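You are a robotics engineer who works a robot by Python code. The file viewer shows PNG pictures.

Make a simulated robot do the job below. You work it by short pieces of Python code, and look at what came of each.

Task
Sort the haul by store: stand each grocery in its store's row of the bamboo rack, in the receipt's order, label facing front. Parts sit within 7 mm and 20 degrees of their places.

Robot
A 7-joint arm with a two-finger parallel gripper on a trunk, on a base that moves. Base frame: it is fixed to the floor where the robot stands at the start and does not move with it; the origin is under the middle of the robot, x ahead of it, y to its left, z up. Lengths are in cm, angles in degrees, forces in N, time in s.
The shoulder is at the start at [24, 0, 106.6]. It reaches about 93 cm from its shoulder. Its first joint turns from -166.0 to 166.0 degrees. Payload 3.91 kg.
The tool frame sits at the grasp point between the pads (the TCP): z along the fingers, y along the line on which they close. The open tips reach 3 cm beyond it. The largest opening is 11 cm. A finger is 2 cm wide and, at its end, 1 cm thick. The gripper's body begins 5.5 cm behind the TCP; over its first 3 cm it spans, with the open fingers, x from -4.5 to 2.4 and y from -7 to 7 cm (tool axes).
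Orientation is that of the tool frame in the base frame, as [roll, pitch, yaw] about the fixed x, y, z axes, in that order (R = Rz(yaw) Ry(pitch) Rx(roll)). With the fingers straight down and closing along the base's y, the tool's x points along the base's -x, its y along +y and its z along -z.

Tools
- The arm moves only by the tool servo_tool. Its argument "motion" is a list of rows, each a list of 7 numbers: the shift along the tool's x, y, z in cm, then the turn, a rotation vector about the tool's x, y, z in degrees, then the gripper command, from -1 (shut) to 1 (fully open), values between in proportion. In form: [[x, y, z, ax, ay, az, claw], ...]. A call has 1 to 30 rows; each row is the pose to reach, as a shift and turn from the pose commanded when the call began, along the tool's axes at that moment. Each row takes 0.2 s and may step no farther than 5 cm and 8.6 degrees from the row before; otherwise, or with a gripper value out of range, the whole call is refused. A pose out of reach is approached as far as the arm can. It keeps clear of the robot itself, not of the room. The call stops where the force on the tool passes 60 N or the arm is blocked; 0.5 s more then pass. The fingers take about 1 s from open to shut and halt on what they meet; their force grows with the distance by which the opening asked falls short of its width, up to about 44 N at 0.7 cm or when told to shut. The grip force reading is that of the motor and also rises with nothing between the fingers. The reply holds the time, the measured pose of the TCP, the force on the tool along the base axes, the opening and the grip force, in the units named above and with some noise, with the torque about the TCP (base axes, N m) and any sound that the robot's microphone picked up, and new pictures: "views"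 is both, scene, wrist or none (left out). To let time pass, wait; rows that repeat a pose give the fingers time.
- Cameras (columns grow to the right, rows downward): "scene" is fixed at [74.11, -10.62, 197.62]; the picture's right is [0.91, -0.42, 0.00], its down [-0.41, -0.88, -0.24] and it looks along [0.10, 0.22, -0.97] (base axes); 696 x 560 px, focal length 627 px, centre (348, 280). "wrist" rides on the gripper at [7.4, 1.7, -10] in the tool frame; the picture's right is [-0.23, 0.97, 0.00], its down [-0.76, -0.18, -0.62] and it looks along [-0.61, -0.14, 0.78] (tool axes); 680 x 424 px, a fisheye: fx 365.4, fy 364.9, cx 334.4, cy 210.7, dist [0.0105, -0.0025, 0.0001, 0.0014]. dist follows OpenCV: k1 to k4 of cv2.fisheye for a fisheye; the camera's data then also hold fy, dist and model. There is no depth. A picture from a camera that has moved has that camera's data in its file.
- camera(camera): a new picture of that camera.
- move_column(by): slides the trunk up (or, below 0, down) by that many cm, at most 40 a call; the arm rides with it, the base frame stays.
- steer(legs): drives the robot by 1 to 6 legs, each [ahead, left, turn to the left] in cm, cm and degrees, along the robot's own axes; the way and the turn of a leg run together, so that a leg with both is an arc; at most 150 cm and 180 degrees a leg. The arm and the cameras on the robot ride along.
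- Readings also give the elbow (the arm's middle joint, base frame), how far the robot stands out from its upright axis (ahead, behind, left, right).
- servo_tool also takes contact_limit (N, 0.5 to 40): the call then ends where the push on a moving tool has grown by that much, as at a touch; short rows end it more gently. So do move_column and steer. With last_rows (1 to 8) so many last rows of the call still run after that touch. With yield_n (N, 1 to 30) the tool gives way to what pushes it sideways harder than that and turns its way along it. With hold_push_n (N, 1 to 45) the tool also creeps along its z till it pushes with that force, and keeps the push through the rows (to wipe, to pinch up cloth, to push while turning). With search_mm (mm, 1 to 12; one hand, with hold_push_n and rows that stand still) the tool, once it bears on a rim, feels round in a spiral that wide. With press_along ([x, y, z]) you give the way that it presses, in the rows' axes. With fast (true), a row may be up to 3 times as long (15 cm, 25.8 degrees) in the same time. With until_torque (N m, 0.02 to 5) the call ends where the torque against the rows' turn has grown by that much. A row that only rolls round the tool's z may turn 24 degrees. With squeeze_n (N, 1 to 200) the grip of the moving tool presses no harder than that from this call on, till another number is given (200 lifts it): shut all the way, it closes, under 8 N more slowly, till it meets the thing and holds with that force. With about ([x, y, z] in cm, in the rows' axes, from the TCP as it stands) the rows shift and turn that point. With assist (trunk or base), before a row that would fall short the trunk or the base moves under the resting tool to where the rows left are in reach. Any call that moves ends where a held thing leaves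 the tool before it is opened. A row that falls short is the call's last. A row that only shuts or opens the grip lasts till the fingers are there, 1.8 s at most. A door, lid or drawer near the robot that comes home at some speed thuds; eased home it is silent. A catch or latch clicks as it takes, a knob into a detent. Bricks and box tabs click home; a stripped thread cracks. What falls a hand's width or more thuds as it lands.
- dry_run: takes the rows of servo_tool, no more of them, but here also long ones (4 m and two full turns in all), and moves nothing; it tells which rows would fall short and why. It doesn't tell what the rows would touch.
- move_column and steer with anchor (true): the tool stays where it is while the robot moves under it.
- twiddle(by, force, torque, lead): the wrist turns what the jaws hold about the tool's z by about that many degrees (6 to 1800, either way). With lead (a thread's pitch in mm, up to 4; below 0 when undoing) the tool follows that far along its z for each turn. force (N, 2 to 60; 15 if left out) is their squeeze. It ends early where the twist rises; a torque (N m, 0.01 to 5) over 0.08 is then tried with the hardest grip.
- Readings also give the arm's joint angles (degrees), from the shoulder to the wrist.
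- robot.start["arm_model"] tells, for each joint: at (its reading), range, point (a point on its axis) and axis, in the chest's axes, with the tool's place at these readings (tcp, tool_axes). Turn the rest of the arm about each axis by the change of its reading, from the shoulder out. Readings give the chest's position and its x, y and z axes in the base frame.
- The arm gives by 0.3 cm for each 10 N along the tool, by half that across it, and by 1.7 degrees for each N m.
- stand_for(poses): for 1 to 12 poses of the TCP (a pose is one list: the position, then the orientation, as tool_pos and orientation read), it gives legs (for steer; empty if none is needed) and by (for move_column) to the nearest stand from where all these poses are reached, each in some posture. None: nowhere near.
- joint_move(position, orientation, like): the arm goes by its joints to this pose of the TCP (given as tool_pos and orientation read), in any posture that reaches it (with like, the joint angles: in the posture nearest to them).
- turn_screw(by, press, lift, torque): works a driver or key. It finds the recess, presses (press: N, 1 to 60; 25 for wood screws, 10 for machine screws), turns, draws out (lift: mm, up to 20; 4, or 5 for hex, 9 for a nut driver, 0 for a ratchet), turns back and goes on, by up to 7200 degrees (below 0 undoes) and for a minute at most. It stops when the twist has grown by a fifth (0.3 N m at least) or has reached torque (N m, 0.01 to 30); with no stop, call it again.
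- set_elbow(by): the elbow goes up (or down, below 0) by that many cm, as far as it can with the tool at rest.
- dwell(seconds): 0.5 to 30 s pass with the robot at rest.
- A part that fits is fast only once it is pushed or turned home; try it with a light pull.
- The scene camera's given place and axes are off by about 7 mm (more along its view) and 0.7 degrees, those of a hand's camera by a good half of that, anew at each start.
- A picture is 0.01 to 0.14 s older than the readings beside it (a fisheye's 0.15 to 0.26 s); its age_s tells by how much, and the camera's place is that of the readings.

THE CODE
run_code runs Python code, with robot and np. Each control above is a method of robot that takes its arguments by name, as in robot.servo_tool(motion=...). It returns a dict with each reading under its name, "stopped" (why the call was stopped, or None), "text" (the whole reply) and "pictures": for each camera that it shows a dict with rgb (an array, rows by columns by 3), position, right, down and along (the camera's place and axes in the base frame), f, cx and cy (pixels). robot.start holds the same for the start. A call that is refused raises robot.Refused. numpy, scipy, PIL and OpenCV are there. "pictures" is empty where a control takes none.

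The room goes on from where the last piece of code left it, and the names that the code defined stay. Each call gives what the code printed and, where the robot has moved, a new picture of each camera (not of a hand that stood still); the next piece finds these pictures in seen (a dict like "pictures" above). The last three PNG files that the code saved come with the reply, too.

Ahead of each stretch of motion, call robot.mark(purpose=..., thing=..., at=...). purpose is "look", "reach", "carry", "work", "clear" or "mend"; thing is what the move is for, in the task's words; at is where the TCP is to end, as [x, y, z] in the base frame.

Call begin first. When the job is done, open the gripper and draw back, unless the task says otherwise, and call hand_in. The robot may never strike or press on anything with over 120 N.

Request:
begin()

```text
The code runs in /workdir/runs/start0.
t: 0.0
tool_pos: [45.59, 18.37, 117.98]
orientation: [-179.9, 0.0, 179.9]
contact_force: [-0.1, 0.1, -1.0]
torque: [0.0, -0.02, -0.02]
grip_width: 11.0
grip_force: 0.0
joint angles: [27.0, 111.3, -45.4, 118.8, -46.4, 113.5, -70.0]
elbow: [54.27, -12.66, 122.03]
trunk travel left (down, up): [-58.1, 10.1]
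robot x, y, heading: [0.07, 0.07, 0.1]
stands out: [61.8, 34.0, 34.0, 34.0]
chest position: [13.79, -0.06, 106.5]
chest axes: [[1.0, 0.0, 0.0], [0.0, 1.0, 0.0], [0.0, 0.0, 1.0]]
at 0 s; pictures: scene, wrist
```

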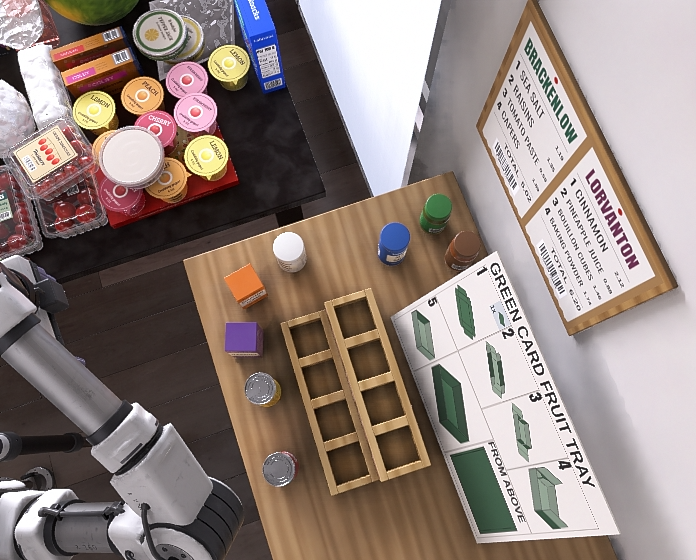

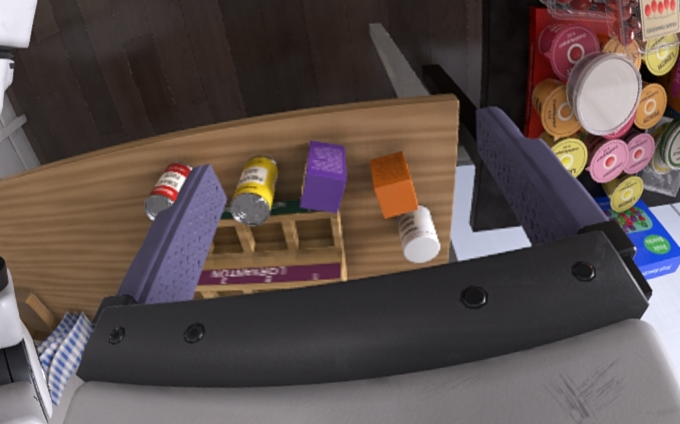

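```python
import cv2, pprint, os
from PIL import Image
from scipy.spatial.transform import Rotation as Rot
S=robot.start
for k,v in S.items():
    if k!='pictures': print(k,v)
for k,p in S['pictures'].items(): print(k,{a:b for a,b in p.items() if a!='rgb'})
def crop(p,box,s,name):
    im=p['rgb'] if isinstance(p,dict) else p
    im=Image.fromarray(np.asarray(im).clip(0,255).astype('uint8')).crop(box)
    im.resize((int(im.width*s),int(im.height*s)),Image.BICUBIC).save(name)
s0=S['pictures']['scene']; w0=S['pictures']['wrist']
crop(s0,(180,160,520,520),3.5,'a.png')
crop(s0,(460,0,696,340),3.5,'b.png')
crop(w0,(120,110,470,320),4,'c.png')
```

```text
stopped None
text t: 0.0
tool_pos: [45.59, 18.37, 117.98]
orientation: [-179.9, 0.0, 179.9]
contact_force: [-0.1, 0.1, -1.0]
torque: [0.0, -0.02, -0.02]
grip_width: 11.0
grip_force: 0.0
joint angles: [27.0, 111.3, -45.4, 118.8, -46.4, 113.5, -70.0]
elbow: [54.27, -12.66, 122.03]
trunk travel left (down, up): [-58.1, 10.1]
robot x, y, heading: [0.07, 0.07, 0.1]
stands out: [61.8, 34.0, 34.0, 34.0]
chest position: [13.79, -0.06, 106.5]
chest axes: [[1.0, 0.0, 0.0], [0.0, 1.0, 0.0], [0.0, 0.0, 1.0]]
t 0.0
tool_pos [45.59, 18.37, 117.98]
orientation [-179.9, 0.0, 179.9]
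contact_force [-0.1, 0.1, -1.0]
torque [0.0, -0.02, -0.02]
grip_width 11.0
grip_force 0.0
joint angles [27.0, 111.3, -45.4, 118.8, -46.4, 113.5, -70.0]
elbow [54.27, -12.66, 122.03]
trunk travel left (down, up) [-58.1, 10.1]
robot x, y, heading [0.07, 0.07, 0.1]
stands out [61.8, 34.0, 34.0, 34.0]
chest position [13.79, -0.06, 106.5]
chest axes [[1.0, 0.0, 0.0], [0.0, 1.0, 0.0], [0.0, 0.0, 1.0]]
arm_model {'at': [27.02, 111.27, -45.45, 118.8, -46.41, 113.46, -69.95], 'range': [[-164.0, 164.0], [-66.0, 124.0], [-147.0, 147.0], [2.0, 147.0], [-164.0, 164.0], [-115.0, 115.0], [-172.0, 172.0]], 'point': [[10.0, 0.0, 10.0], [10.0, 0.0, 0.0], [18.97, -4.57, 3.92], [40.23, -12.59, 15.37], [39.33, -2.7, 22.19], [31.62, 18.39, 31.93], [31.62, 18.39, 24.93]], 'axis': [[0.0, 0.0, -1.0], [-0.4543, -0.8909, 0.0], [0.8302, -0.4233, 0.3628], [-0.549, -0.5076, 0.664], [-0.315, 0.8616, 0.3981], [-0.9393, -0.3432, -0.0006], [0.0005, 0.0001, -1.0]], 'slides': [False, False, False, False, False, False, False], 'tcp': [31.63, 18.39, 11.43], 'tool_axes': [[-1.0, -0.0004, -0.0005], [-0.0004, 1.0, 0.0001], [0.0005, 0.0001, -1.0]]}
scene {'position': array([ 74.11, -10.62, 197.62]), 'right': array([ 0.9076, -0.4199,  0.    ]), 'down': array([-0.4076, -0.8809, -0.2404]), 'along': array([ 0.101 ,  0.2182, -0.9707]), 'f': 627.4, 'cx': 348.0, 'cy': 280.0, 'age_s': 0.024}
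wrist {'position': array([ 38.29,  20.06, 128.18]), 'right': array([0.2259, 0.9741, 0.    ]), 'down': array([ 0.7616, -0.1766,  0.6235]), 'along': array([ 0.6074, -0.1409, -0.7818]), 'f': 365.4, 'cx': 334.4, 'cy': 210.7, 'fy': 364.9, 'dist': array([ 0.0105, -0.0025,  0.0001,  0.0014]), 'model': 'fisheye', 'age_s': 0.211}
at 0 s; pictures: a.png, b.png, c.png
```

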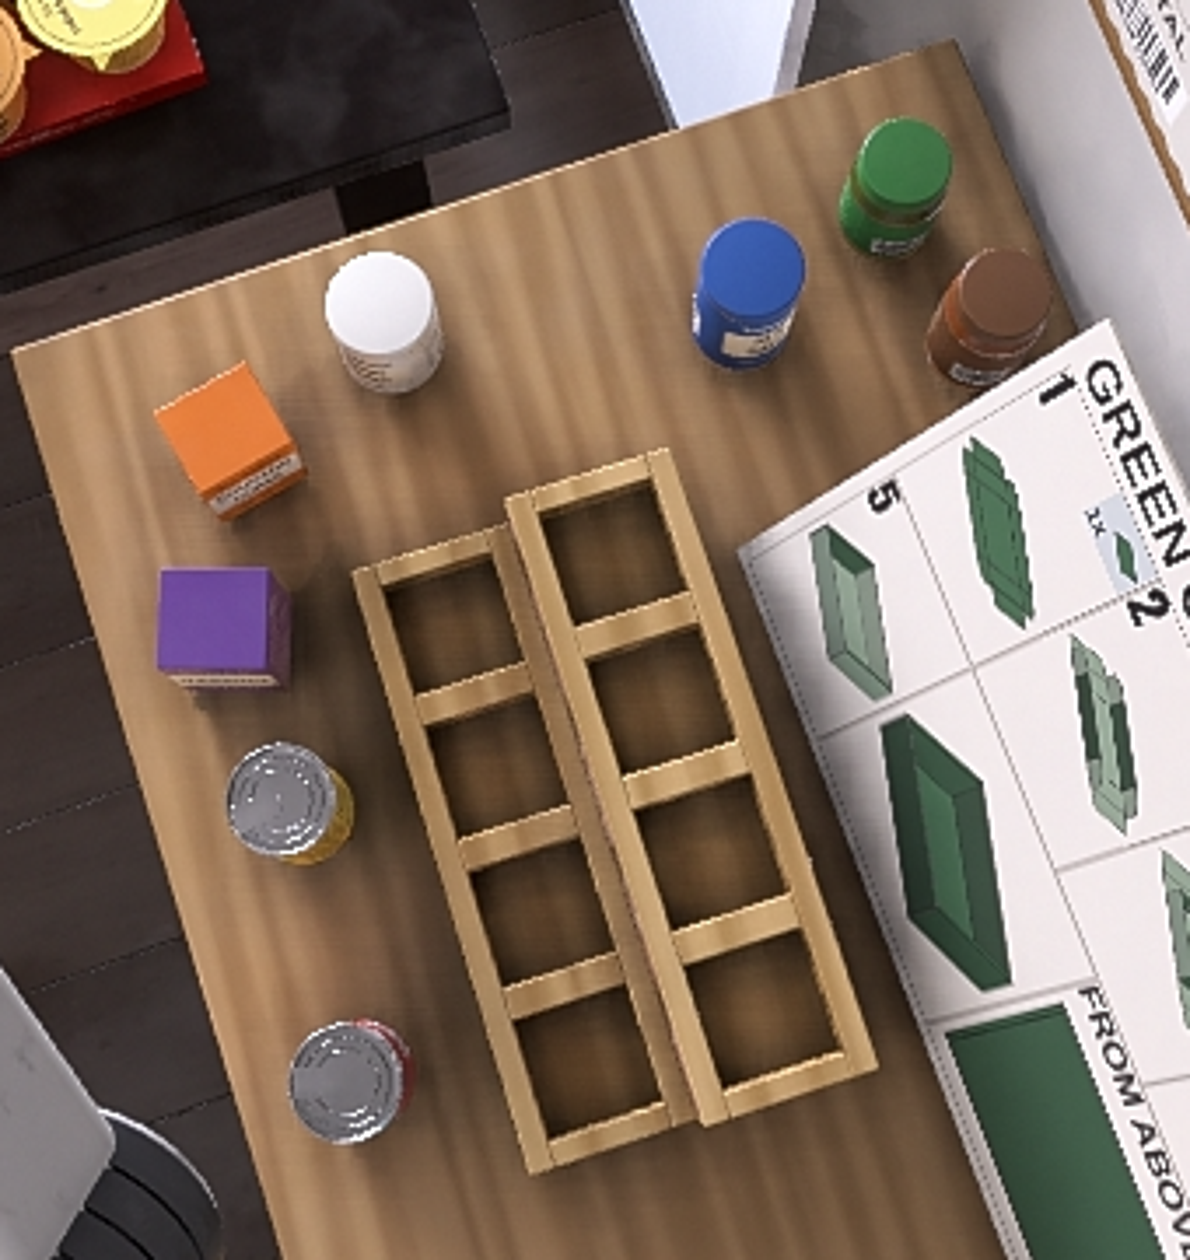

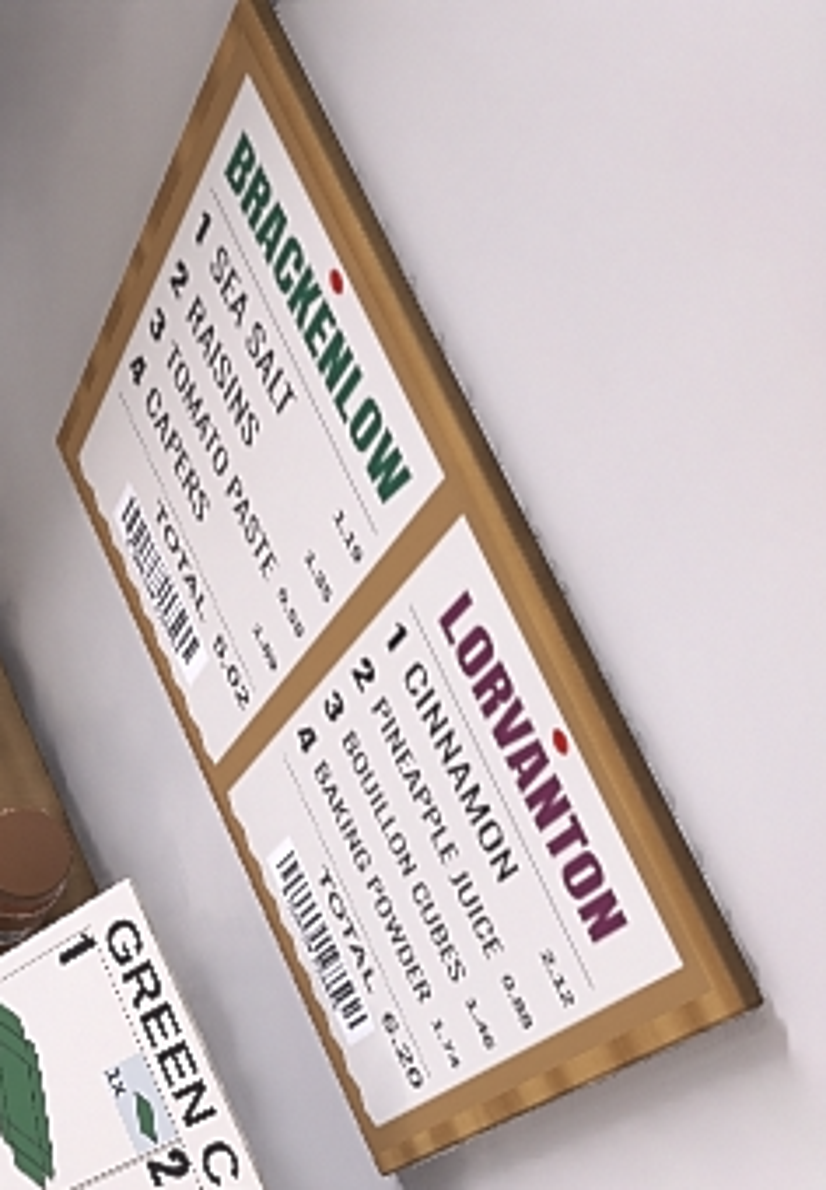

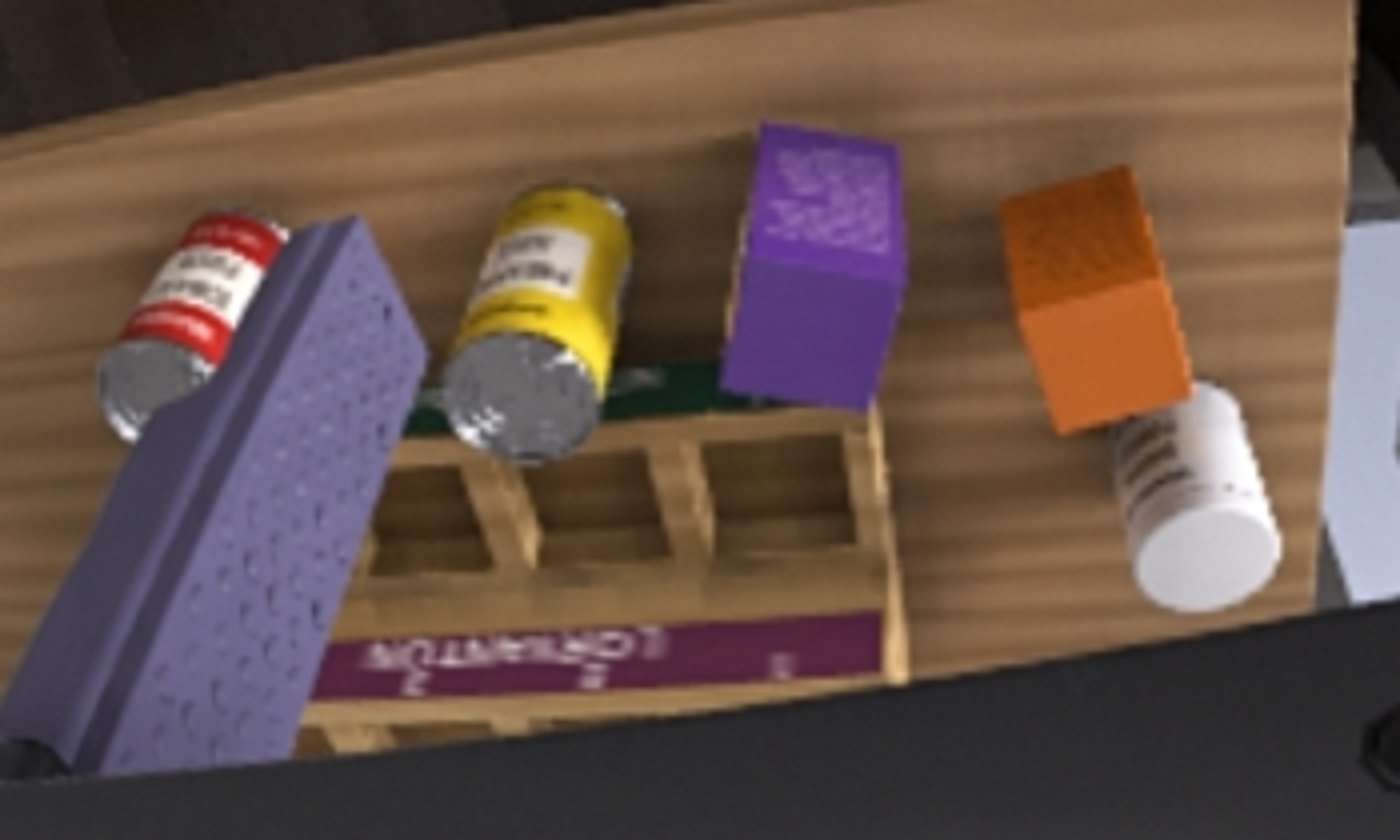

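```python
np.set_printoptions(precision=2,suppress=True,linewidth=150)
def snap(cam,n=6):
    ps=[robot.camera(camera=cam)['pictures'][cam] for i in range(n)]
    p=dict(ps[-1]); p['rgb']=np.mean([q['rgb'].astype(float) for q in ps],0)
    for k in ['position','right','down','along']: p[k]=np.mean([q[k] for q in ps],0)
    return p
def camR(p):
    M=np.array([p['right'],p['down'],p['along']]).T
    U,_,V=np.linalg.svd(M); return U@V
def ray(p,uv):
    uv=np.asarray(uv,float)
    x=(uv[...,0]-p['cx'])/p['f']; y=(uv[...,1]-p['cy'])/p.get('fy',p['f'])
    if p.get('model')=='fisheye':
        td=np.hypot(x,y)+1e-12; t=td.copy(); k=p['dist']
        for i in range(15): t=td/(1+k[0]*t**2+k[1]*t**4+k[2]*t**6+k[3]*t**8)
        d=np.stack([x/td*np.sin(t),y/td*np.sin(t),np.cos(t)],-1)
    else:
        d=np.stack([x,y,np.ones_like(x)],-1); d/=np.linalg.norm(d,axis=-1,keepdims=True)
    return d@camR(p).T
def proj(p,X):
    c=(np.asarray(X,float)-p['position'])@camR(p)
    if p.get('model')=='fisheye':
        r=np.hypot(c[...,0],c[...,1])+1e-12; t=np.arctan2(r,c[...,2]); k=p['dist']
        td=t*(1+k[0]*t**2+k[1]*t**4+k[2]*t**6+k[3]*t**8)
        x=c[...,0]/r*td; y=c[...,1]/r*td
    else: x=c[...,0]/c[...,2]; y=c[...,1]/c[...,2]
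    return np.stack([p['cx']+p['f']*x,p['cy']+p.get('fy',p['f'])*y],-1)
def atz(p,uv,z):
    d=ray(p,uv); t=(z-p['position'][2])/d[...,2]
    return p['position']+d*t[...,None]
def tri(*obs):
    A=np.zeros((3,3));b=np.zeros(3)
    for p,uv in obs:
        d=ray(p,uv);M=np.eye(3)-np.outer(d,d);A+=M;b+=M@p['position']
    X=np.linalg.solve(A,b)
    return X,[round(float(np.linalg.norm(np.cross(ray(p,uv),X-p['position']))),2) for p,uv in obs]
s0=snap('scene',8); w0=snap('wrist',8)
A=lambda x,y:(180+x/3.5-.5,160+y/3.5-.5)
C=lambda x,y:(120+x/4-.5,110+y/4-.5)
pairs={'pur near-left':(A(162,568),C(905,283)),'pur far-left':(A(268,568),C(868,412)),'pur far-right':(A(265,669),C(722,388)),'pur near right':(A(158,668),C(748,258)),
'or nl':(A(154,410),C(1163,273)),'or fl':(A(245,364),C(1192,397)),'or fr':(A(291,447),C(1058,436)),'or nr':(A(200,495),C(1020,311)),
'table':(A(12,351),(458,95)),'rack fl':(A(353,570),C(880,405)),'rack2 fl':(A(505,497),C(905,672)),
'white':(A(380,306),C(1207,558)),'yellow':(A(282,800),C(524,398))}
for k,(a,b) in pairs.items(): print(k,*tri((s0,a),(w0,b)))
print(robot.camera(camera='scene').get('t'))
crop(s0,(360,180,500,290),9,'a.png')
crop(s0,(210,220,330,370),8,'b.png')
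crop(np.rot90(w0['rgb'],2),(200,110,560,340),4,'c.png')
```

```text
pur near-left [63.   15.65 90.67] [0.12, 0.12]
pur far-left [67.74 13.42 90.67] [0.09, 0.09]
pur far-right [65.7   8.94 90.6 ] [0.15, 0.15]
pur near right [60.98 11.16 90.68] [0.15, 0.15]
or nl [65.52 23.75 89.09] [0.08, 0.08]
or fl [70.69 24.11 89.26] [0.19, 0.19]
or fr [71.18 19.18 89.38] [0.32, 0.32]
or nr [66.   18.82 88.97] [0.21, 0.21]
table [58.94 33.07 80.29] [0.17, 0.17]
rack fl [71.46 12.84 85.5 ] [0.31, 0.31]
rack2 fl [79.87 11.87 91.33] [0.33, 0.33]
white [78.19 23.96 89.72] [0.25, 0.25]
yellow [64.07  2.67 91.32] [0.16, 0.16]
None
at 0 s; pictures: a.png, b.png, c.png
```

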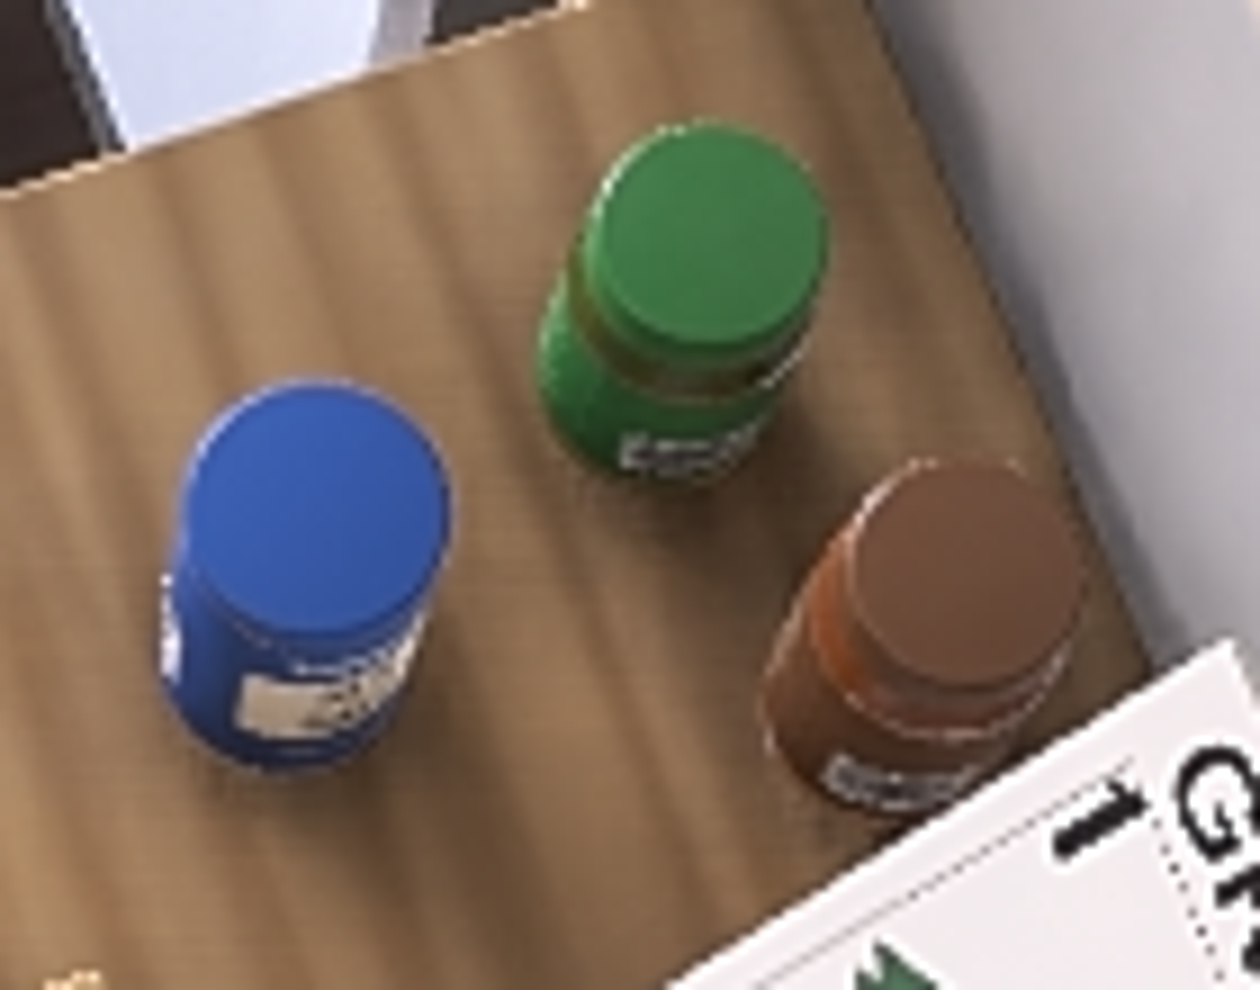

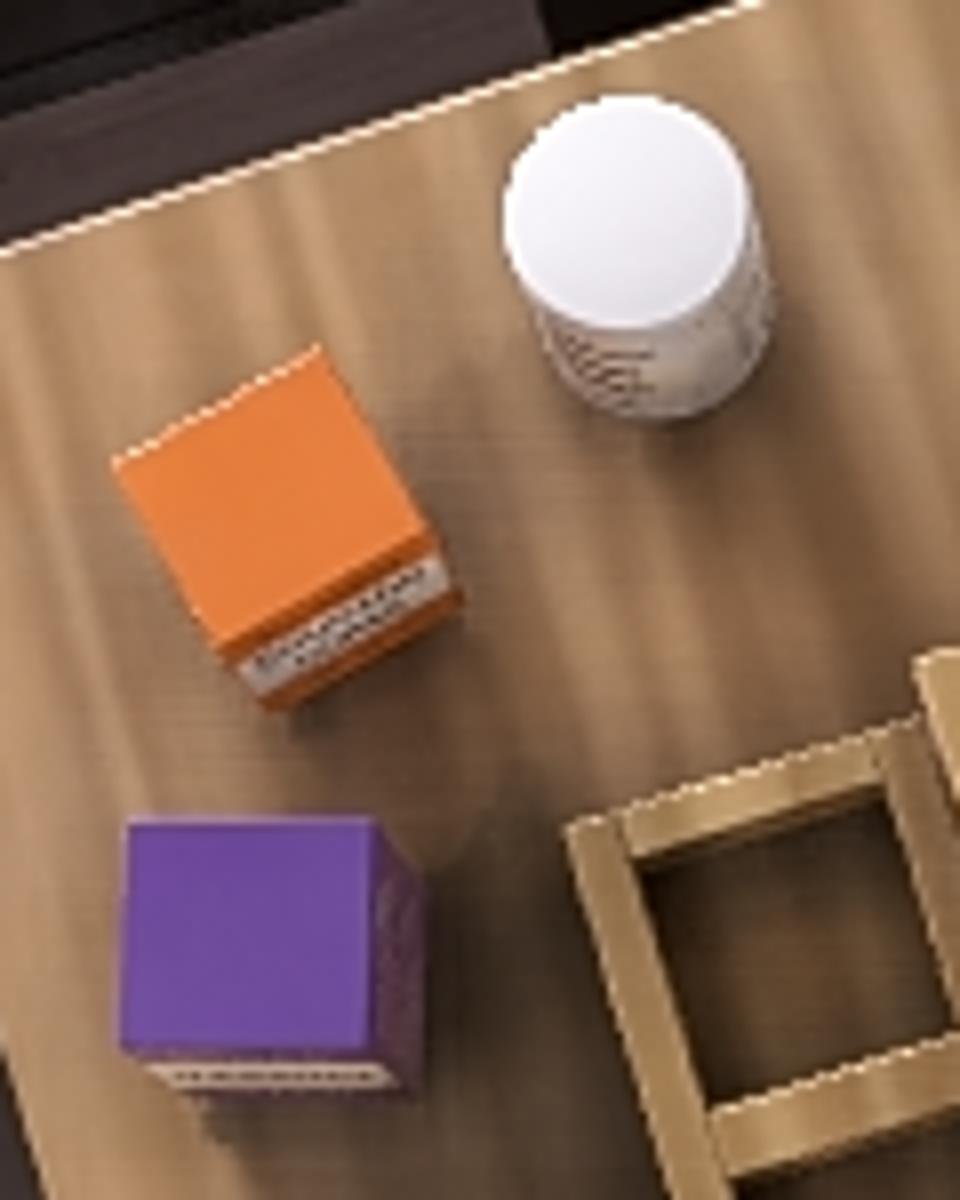

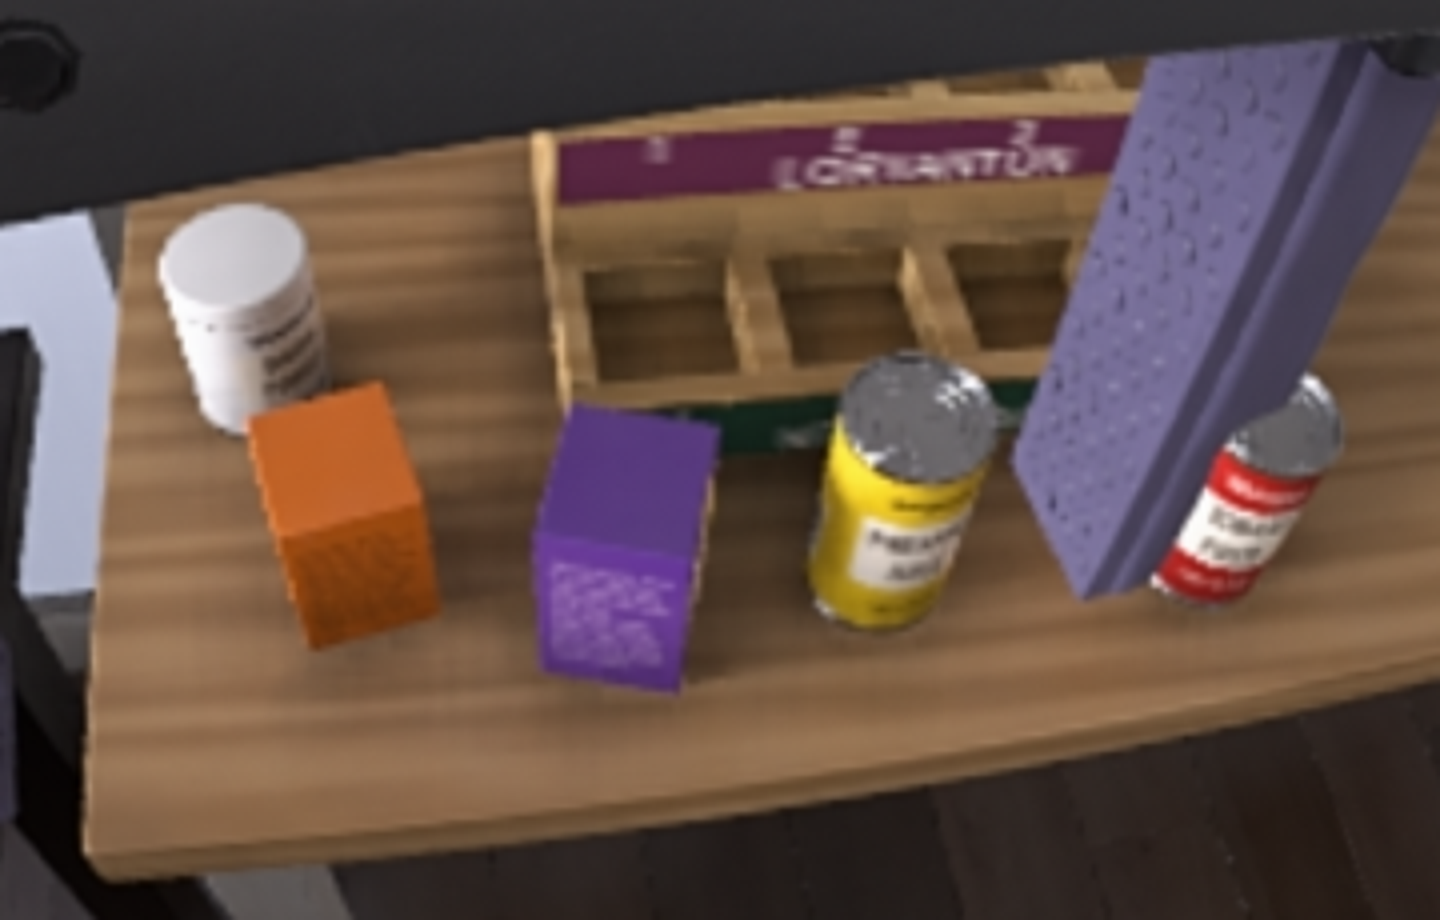

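```python
for n,uv,z in [('table near-left',A(12,351),80.5),('table far-left',A(952,40),80.5),('table near',(263,559),80.5),('table far',(617,558),80.5),
 ('blue',A(751,268),90.5),('green',A(904,162),90.5),('brown',A(1006,294),90.5),('red',A(346,1081),89),
 ('card bl',A(737,550),80.5),('card br',(475,543),80.5)]+[('card tl',A(1109,318),z) for z in (95,100,105,110)]+[('card tr',(620,534),z) for z in (95,100,105,110)]+[
 ('rackF',A(353,570),85.5),('rackF',A(531,1173),85.5),('rackB',A(505,497),91.3),('rackB',A(703,1127),91.3),('rackB',A(666,448),91.3),('rackB',A(878,1066),91.3)]:
    print(n,atz(s0,uv,z))
a=atz(s0,A(952,40),80.5);b=atz(s0,(617,558),80.5)
n=np.cross(b-a,[0,0,1]);n/=np.linalg.norm(n);print(n)
for uv in [(477,125),(531,0),(570,335),(675,288)]:
    d=ray(s0,uv);t=(a-s0['position'])@n/(d@n);print('board',s0['position']+t*d)
def ortho(p,z,xr,yr,s=20):
    xs=np.arange(xr[1],xr[0],-1/s);ys=np.arange(yr[1],yr[0],-1/s)
    Y,X=np.meshgrid(ys,xs);uv=proj(p,np.stack([X,Y,np.full_like(X,z)],-1)).astype('float32')
    im=cv2.remap(p['rgb'].astype('float32'),uv[...,0],uv[...,1],cv2.INTER_CUBIC).clip(0,255).astype('uint8')
    return im
Image.fromarray(ortho(s0,85.5,(55,115),(-25,38),18)).save('a.png')
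# card un-warp
src=np.float32([A(1109,318),(620,534),(475,543),A(737,550)]);dst=np.float32([[0,0],[1200,0],[1200,850],[0,850]])
Image.fromarray(cv2.warpPerspective(s0['rgb'].astype('uint8'),cv2.getPerspectiveTransform(src,dst),(1200,850),flags=cv2.INTER_CUBIC)).save('b.png')
```

```text
table near-left [58.95 32.81 80.5 ]
table far-left [114.65  27.47  80.5 ]
table near [ 52.02 -23.3   80.5 ]
table far [107.76 -48.91  80.5 ]
blue [96.14 17.35 90.5 ]
green [105.84  19.2   90.5 ]
brown [107.33  10.64  90.5 ]
red [ 61.39 -10.59  89.  ]
card bl [90.53  5.86 80.5 ]
card br [ 86.55 -36.43  80.5 ]
card tl [109.93   6.55  95.  ]
card tl [108.18   5.71 100.  ]
card tl [106.44   4.88 105.  ]
card tl [104.69   4.04 110.  ]
card tr [105.76 -41.42  95.  ]
card tr [104.22 -39.92 100.  ]
card tr [102.68 -38.42 105.  ]
card tr [101.14 -36.91 110.  ]
rackF [71.34 12.55 85.5 ]
rackF [ 67.43 -18.28  85.5 ]
rackB [79.76 11.56 91.3 ]
rackB [ 75.82 -19.39  91.3 ]
rackB [88.05 10.47 91.3 ]
rackB [ 84.37 -20.36  91.3 ]
[-1.    0.09  0.  ]
board [114.5   25.73 102.83]
board [114.47  25.41 133.99]
board [111.15 -11.35 102.55]
board [111.15 -11.39 134.22]
at 0 s; pictures: a.png, b.png
```

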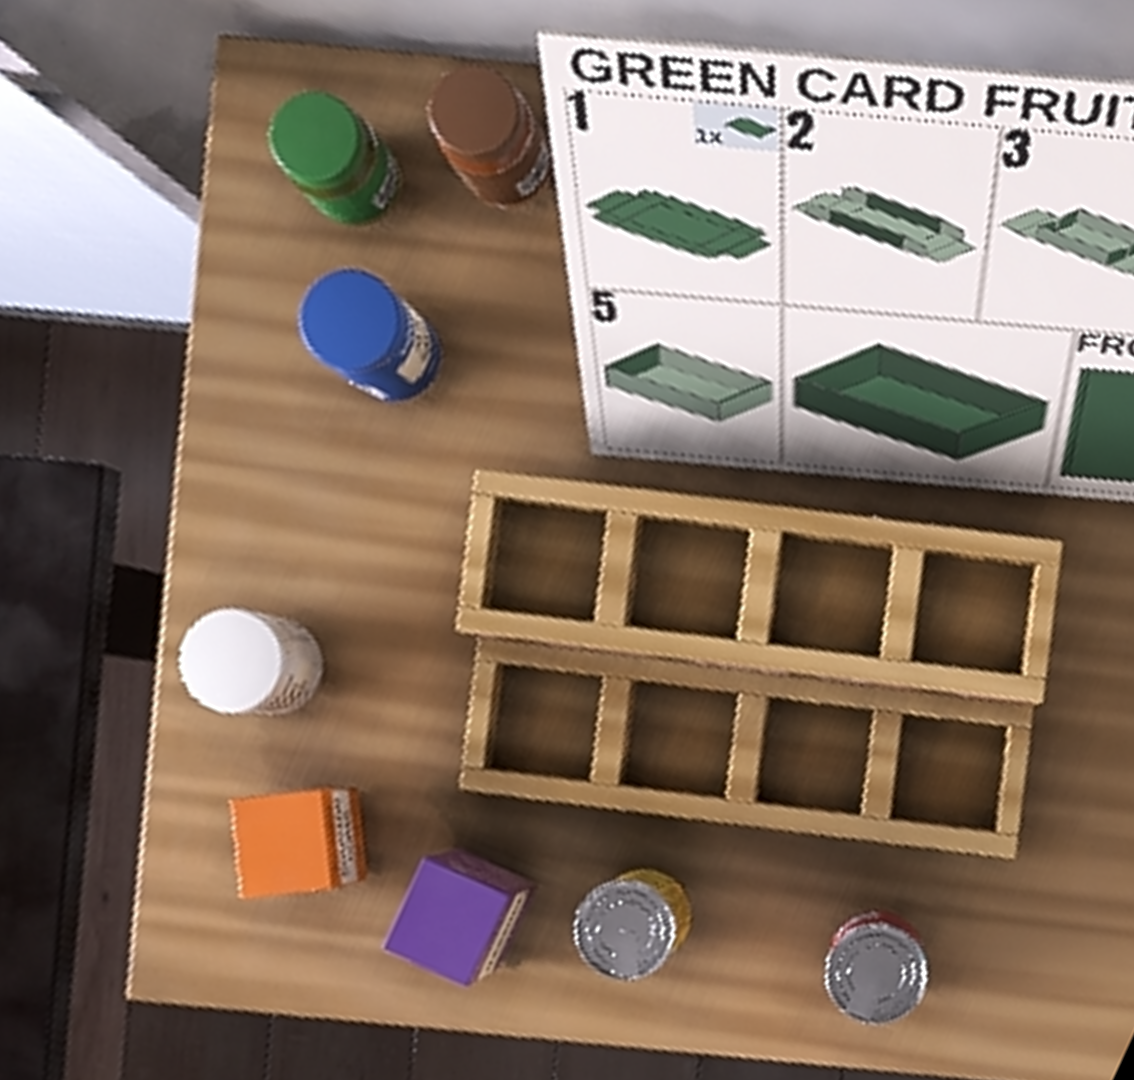

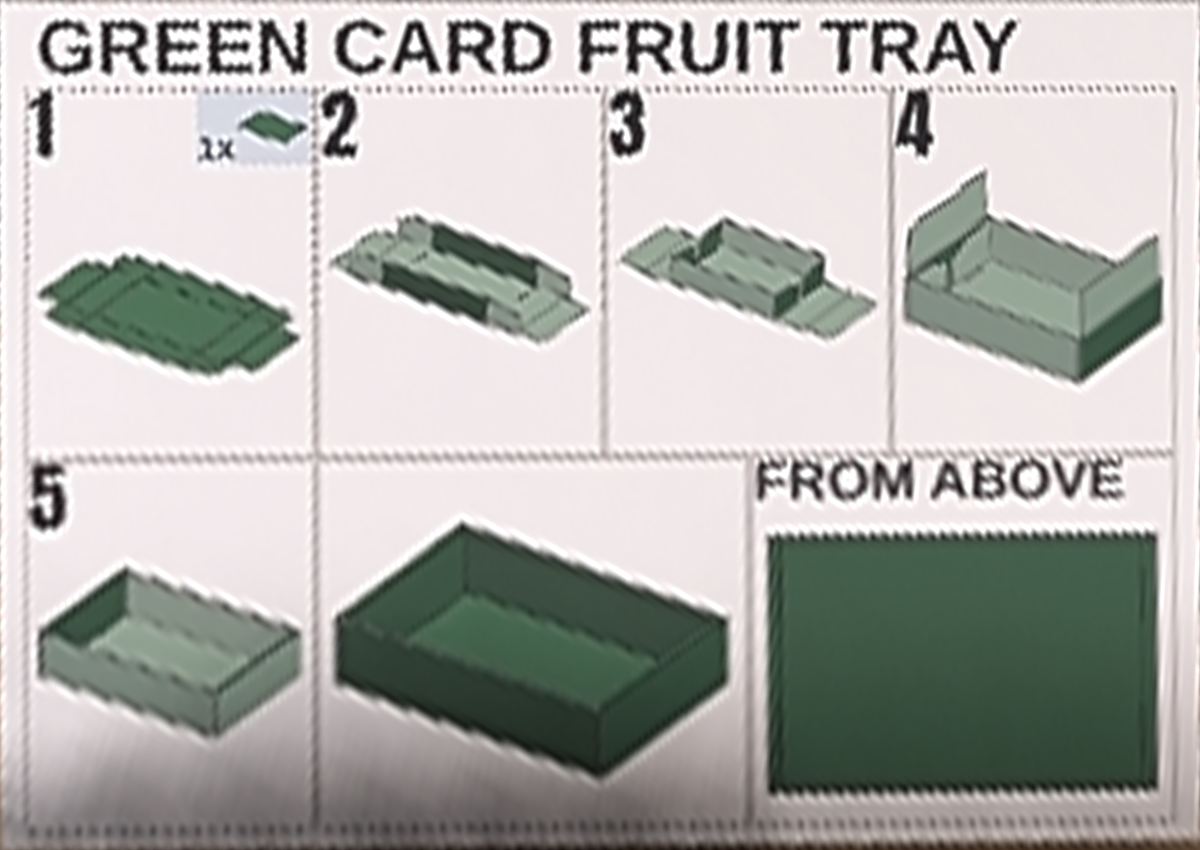

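```python
from scipy.optimize import least_squares
AM=S['arm_model']; Q0=np.array(AM['at']); RG=np.array(AM['range']); PT=np.array(AM['point']); AX=np.array(AM['axis']); AX/=np.linalg.norm(AX,axis=1,keepdims=True)
def fk(q):
    R=np.eye(3);t=np.zeros(3);pts=[]
    Rs=Rot.from_rotvec(AX*np.radians(q-Q0)[:,None]).as_matrix()
    for i in range(7):
        pts.append(R@PT[i]+t)
        t=R@(PT[i]-Rs[i]@PT[i])+t;R=R@Rs[i]
    return R@np.array(AM['tcp'])+t,R@np.array(AM['tool_axes']).T,np.array(pts)
def ori(psi,tilt=0):
    # psi: azimuth of camera side (tool +x); tilt: hand leans toward the camera side
    return (Rot.from_euler('z',psi,degrees=True)*Rot.from_euler('y',tilt,degrees=True)*Rot.from_euler('x',180,degrees=True)).as_matrix()
def eul(R): return Rot.from_matrix(R).as_euler('xyz',degrees=True)
def ik(P,R,chest,q0,hd=0):
    Rc=Rot.from_euler('z',hd,degrees=True).as_matrix()
    P=Rc.T@(np.array(P)-chest);R=Rc.T@R
    mid=RG.mean(1);hw=(RG[:,1]-RG[:,0])/2
    def f(q):
        p,r,_=fk(q);return np.r_[p-P,30*Rot.from_matrix(r@R.T).as_rotvec(),0.3*((q-mid)/hw)**5]
    s=least_squares(f,np.clip(q0,RG[:,0]+.1,RG[:,1]-.1),bounds=(RG[:,0],RG[:,1]),max_nfev=60)
    return s.x,np.linalg.norm(s.fun[:6])
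print(ori(180,20))
print('foot',atz(w0,(372,25),3),atz(w0,(410,95),3))
poses={'salt':([96,17.3,90],270,0),'F1':([75,8,91],173,0),'rais':([64.3,12.3,90],245,0),'tom':([61.4,-10.6,88],150,0),'tomup':([61.4,-10.6,98],150,0),'cap':([105.8,19.2,90],170,15),'F4':([72,-15,91],-10,15),'F4up':([72,-15,104],-10,15),'cin':([107.3,10.6,90],135,25),'B1':([83.5,7,97],-45,25),'B1up':([83.5,7,105],-45,25),'pine':([64,2.7,90],173,0),'pineup':([64,2.7,105],173,0)}
print(robot.stand_for(poses=[list(map(float,list(p)+list(eul(ori(a,t))))) for p,a,t in list(poses.values())[:12]])['text'])
for bx,by in [(12,0),(15,0),(15,-8)]:
    print(bx,by)
    for k,(p,a,t) in poses.items():
        q0=Q0.copy();q0[6]=np.clip(-40-(a-180),-170,170)
        q,e=ik(p,ori(a,t),np.array([13.8+bx,by,115.5]),q0);print('  ',k,q.round(0),round(e,2))
```

```text
[[-0.94  0.    0.34]
 [ 0.    1.    0.  ]
 [-0.34  0.   -0.94]]
foot [61.29 27.56  3.  ] [89.3  36.42  3.  ]
legs: [[22.5, 7.5, 0.0]]
by: -20.0
12 0
   salt [  10.  121. -140.  102.  -90.   35. -172.] 14.02
   F1 [ 50.  93. -98. 124. -92.  81. -99.] 0.0
   rais [  45.   95. -102.  140.  -96.   79. -151.] 0.0
   tom [  94.   92. -105.  145. -102.   80.  -98.] 0.01
   tomup [  96.   98.  -86.  146.  -82.   86. -100.] 0.01
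   cap [   8.   87.  -95.   51. -101.   75. -125.] 0.0
   F4 [  77.   97. -102.  115.  -78.   87.   45.] 0.0
   F4up [ 79. 106. -88. 114. -64.  97.  44.] 0.0
   cin [  11.   89. -101.   52. -110.   80.  -90.] 0.0
   B1 [ 46.  95. -94.  95. -61.  85.  91.] 0.0
   B1up [ 47. 100. -88.  94. -55.  90.  93.] 0.0
   pine [  66.   93. -102.  144.  -98.   81.  -94.] 0.01
   pineup [ 68. 102. -73. 142. -70.  91. -97.] 0.01
15 0
   salt [  13.  121. -136.  105.  -90.   39. -172.] 12.72
   F1 [ 51.  93. -98. 129. -93.  81. -95.] 0.0
   rais [  45.   95. -102.  144.  -97.   79. -146.] 0.01
   tom [  97.   93. -107.  147. -102.   79. -100.] 1.08
   tomup [  99.   99.  -86.  147.  -80.   86. -103.] 1.72
   cap [  13.   88.  -96.   62. -102.   76. -118.] 0.0
   F4 [  81.   97. -102.  120.  -79.   87.   47.] 0.0
   F4up [ 84. 106. -86. 119. -64.  96.  46.] 0.0
   cin [  16.   90. -102.   63. -110.   81.  -84.] 0.0
   B1 [ 50.  94. -93. 102. -62.  83.  94.] 0.0
   B1up [ 50.  99. -86. 100. -55.  89.  96.] 0.0
   pine [  66.   94. -103.  147.  -97.   80.  -92.] 1.15
   pineup [ 71. 102. -71. 147. -68.  90. -95.] 0.01
15 -8
   salt [  10.  110. -122.   97.  -90.   54. -172.] 12.25
   F1 [ 38.  93. -98. 124. -92.  81. -86.] 0.0
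   rais [  29.   94. -101.  137.  -95.   80. -137.] 0.0
   tom [  78.   93. -108.  147. -101.   78.  -81.] 2.85
   tomup [ 81.  99. -85. 147. -77.  86. -84.] 3.54
   cap [   1.   87.  -96.   51. -102.   77. -118.] 0.0
   F4 [  73.   96. -101.  125.  -78.   85.   60.] 0.0
   F4up [ 75. 104. -84. 124. -62.  95.  59.] 0.0
   cin [   5.   90. -102.   54. -108.   82.  -83.] 0.0
   B1 [ 40.  93. -92. 100. -63.  81. 103.] 0.0
   B1up [ 40.  98. -85.  99. -57.  87. 104.] 0.0
   pine [  49.   93. -102.  146.  -98.   81.  -76.] 0.01
   pineup [ 52. 102. -73. 144. -69.  90. -79.] 0.01
at 0 s; pictures: scene, wrist
```

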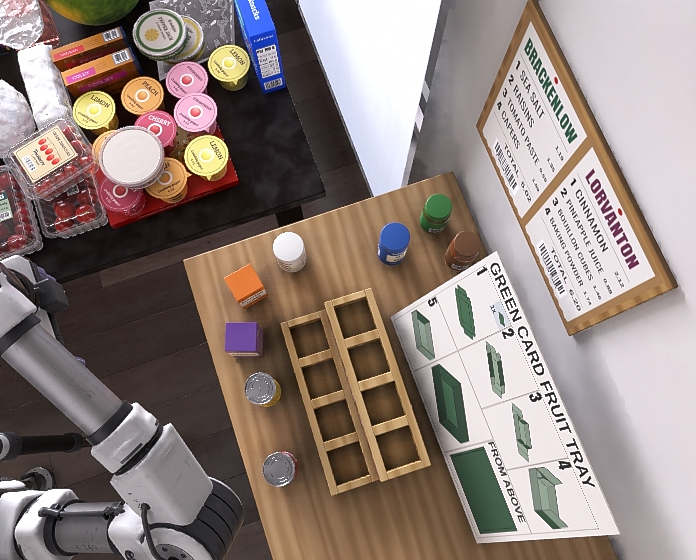

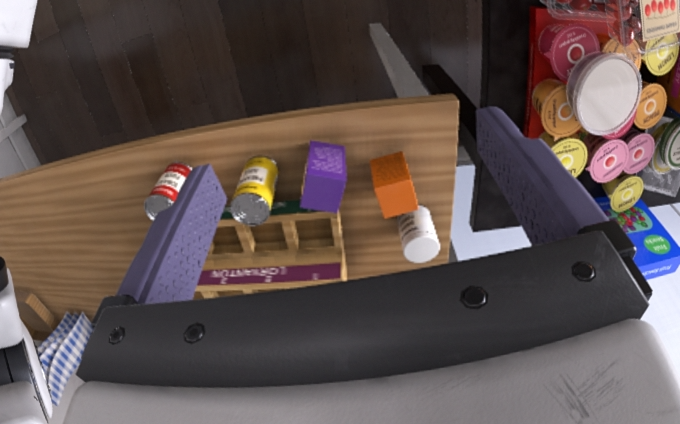

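```python
robot.mark(purpose='reach',thing='sea salt',at=[56.6,19.4,118])
r=robot.steer(legs=[[11,1,0]]);print(r['text'])
ps=[robot.camera(camera='wrist')['pictures']['wrist'] for i in range(5)]
for p in ps: print(p['position'],p['along']*100)
w1=snap('wrist',6)
```

```text
t: 1.5
tool_pos: [56.2, 19.57, 118.08]
orientation: [-179.9, 0.0, 180.0]
contact_force: [0.1, -0.8, 0.2]
torque: [0.0, 0.0, 0.01]
grip_width: 11.0
grip_force: 0.0
joint angles: [27.0, 111.3, -45.4, 118.8, -46.4, 113.5, -69.9]
elbow: [64.68, -11.5, 121.81]
trunk travel left (down, up): [-58.1, 10.1]
robot x, y, heading: [10.79, 1.07, 0.1]
stands out: [61.8, 34.0, 34.0, 34.0]
chest position: [24.62, 1.13, 106.6]
chest axes: [[1.0, 0.0018, -0.0005], [-0.0018, 1.0, 0.0], [0.0005, 0.0, 1.0]]
[ 48.86  21.2  128.1 ] [ 60.66 -14.14 -78.23]
[ 48.86  21.2  128.1 ] [ 60.66 -14.14 -78.23]
[ 48.86  21.2  128.1 ] [ 60.66 -14.14 -78.23]
[ 48.86  21.2  128.1 ] [ 60.66 -14.14 -78.23]
[ 48.86  21.2  128.1 ] [ 60.66 -14.14 -78.23]
at 1 s; pictures: scene, wrist
```

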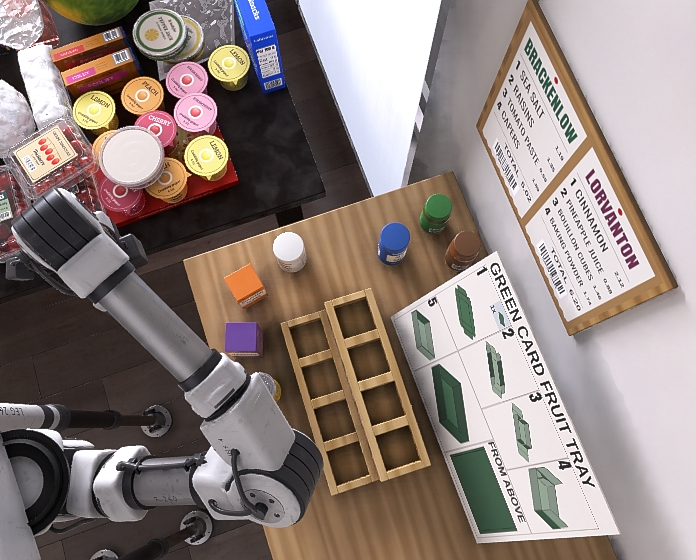

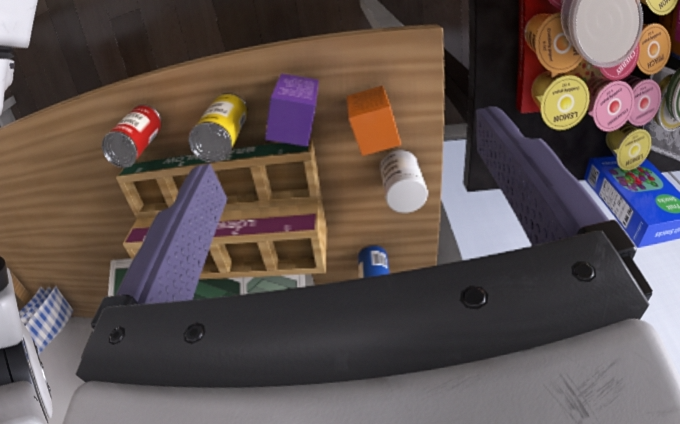

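```python
from scipy.ndimage import gaussian_filter1d
MR=ori(180).T@camR(w0); MT=np.array([7.36,1.707,-10.05])
def toolpose(p):
    R=camR(p)@MR.T; return p['position']-R@MT,R
def psitilt(R):
    y=R[:,1]; psi=np.degrees(np.arctan2(y[1],y[0]))+90
    return psi,np.degrees(np.arcsin(-R[2,0]))
st={'v':np.r_[toolpose(w1)[0],180.,0.,11.]}
LOG=[]
def plan(wps,speed=20,turn=36,smooth=1.2):
    # wps: [x,y,z,psi,tilt,opening]
    V=np.array([st['v']]+[list(w) for w in wps],float)
    d=np.diff(V,axis=0)
    sp=np.broadcast_to(speed,len(d))
    T=np.maximum(np.maximum(np.linalg.norm(d[:,:3],axis=1)/sp,np.hypot(d[:,3],d[:,4])/turn),0.05)
    tt=np.r_[0,np.cumsum(T)]
    pad=0.2*smooth
    n=int(np.ceil((tt[-1]+2*pad)/0.2))
    tf=np.linspace(-pad,tt[-1]+pad,n*20+1)
    F=np.stack([np.interp(tf,tt,V[:,i]) for i in range(6)],1)
    h=int(pad/(tf[1]-tf[0]))
    if h>0:
        k=np.hanning(2*h+3)[1:-1];k/=k.sum()
        F=np.stack([np.convolve(np.pad(F[:,i],h,mode='edge'),k,'valid') for i in range(6)],1)
    return F[20::20]
def torows(F,P0,R0):
    return [list(map(float,np.r_[R0.T@(f[:3]-P0),Rot.from_matrix(R0.T@ori(f[3],f[4])).as_rotvec(degrees=True),np.clip(f[5]/5.5-1,-1,1)])) for f in F]
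st['P'],st['R']=toolpose(w1)
def brief(r):
    print({k:r.get(k) for k in ['t','stopped','tool_pos','orientation','contact_force','torque','grip_width','grip_force','joint angles','elbow']})
    known=('t:','tool_pos','orientation','contact_force','torque','grip_','joint ang','elbow','trunk','robot x','stands','chest')
    for l in r['text'].split('\n'):
        if not l.startswith(known): print('  >>',l)
def go(wps,speed=20,turn=36,smooth=1.2,**kw):
    F=plan(wps,speed,turn,smooth)
    nch=int(np.ceil(len(F)/30))
    for ch in np.array_split(F,nch):
        r=robot.servo_tool(motion=torows(ch,st['P'],st['R']),views='wrist',**kw)
        P,R=toolpose(r['pictures']['wrist']);LOG.append((r['tool_pos'],P,R))
        brief(r)
        if r['stopped']:
            ps,tl=psitilt(R); i=np.argmin(np.linalg.norm(ch[:,:3]-P,axis=1)); ps=ch[i,3]+(ps-ch[i,3]+180)%360-180
            st['v']=np.r_[P,ps,tl,ch[i,5]];st['P'],st['R']=P,R;break
        st['v']=ch[-1].copy();st['P']=ch[-1,:3].copy();st['R']=ori(*ch[-1,3:5])
    print('cam-derived',P,np.round(psitilt(R),2),'rot err',Rot.from_matrix(R@st['R'].T).as_rotvec(degrees=True))
    return r
def dry(wps):
    F=plan(wps)
    if len(F)>30: F=F[np.linspace(0,len(F)-1,30).round().astype(int)]
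    print(robot.dry_run(motion=torows(F,st['P'],st['R']))['text'])
print(st)
for a in (270,250,235,100):
    print(a);dry([[96,17.3,102,a,0,9],[96,17.3,90,a,0,9]])
crop(np.rot90(w1['rgb'],2),(230,120,590,360),4,'c.png')
```

```text
{'v': array([ 56.21,  19.49, 118.04, 180.  ,   0.  ,  11.  ]), 'P': array([ 56.21,  19.49, 118.04]), 'R': array([[-1., -0., -0.],
       [-0.,  1., -0.],
       [ 0., -0., -1.]])}
270
would fall short: row 10, 11, 12, 13, 14, 15, 16, 17, 18 (row 10: joint 6, 7 at its end (1 is at the shoulder); short by 0.8 cm and 2.0 degrees; another posture of the arm reaches the last pose; with assist the robot looks for a place from which the rows are in reach)
250
would fall short: row 11, 12, 13, 14, 15, 16, 17 (row 11: joint 6, 7 at its end (1 is at the shoulder); short by 3.5 cm and 6.0 degrees; another posture of the arm reaches the last pose; with assist the robot looks for a place from which the rows are in reach)
235
would fall short: row 12, 13, 14, 15, 16, 17 (row 12: joint 7 at its end (1 is at the shoulder); short by 3.1 cm and 4.0 degrees; another posture of the arm reaches the last pose; with assist the robot looks for a place from which the rows are in reach)
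100
every row is in reach
at 1 s; pictures: scene, wrist, c.png
```

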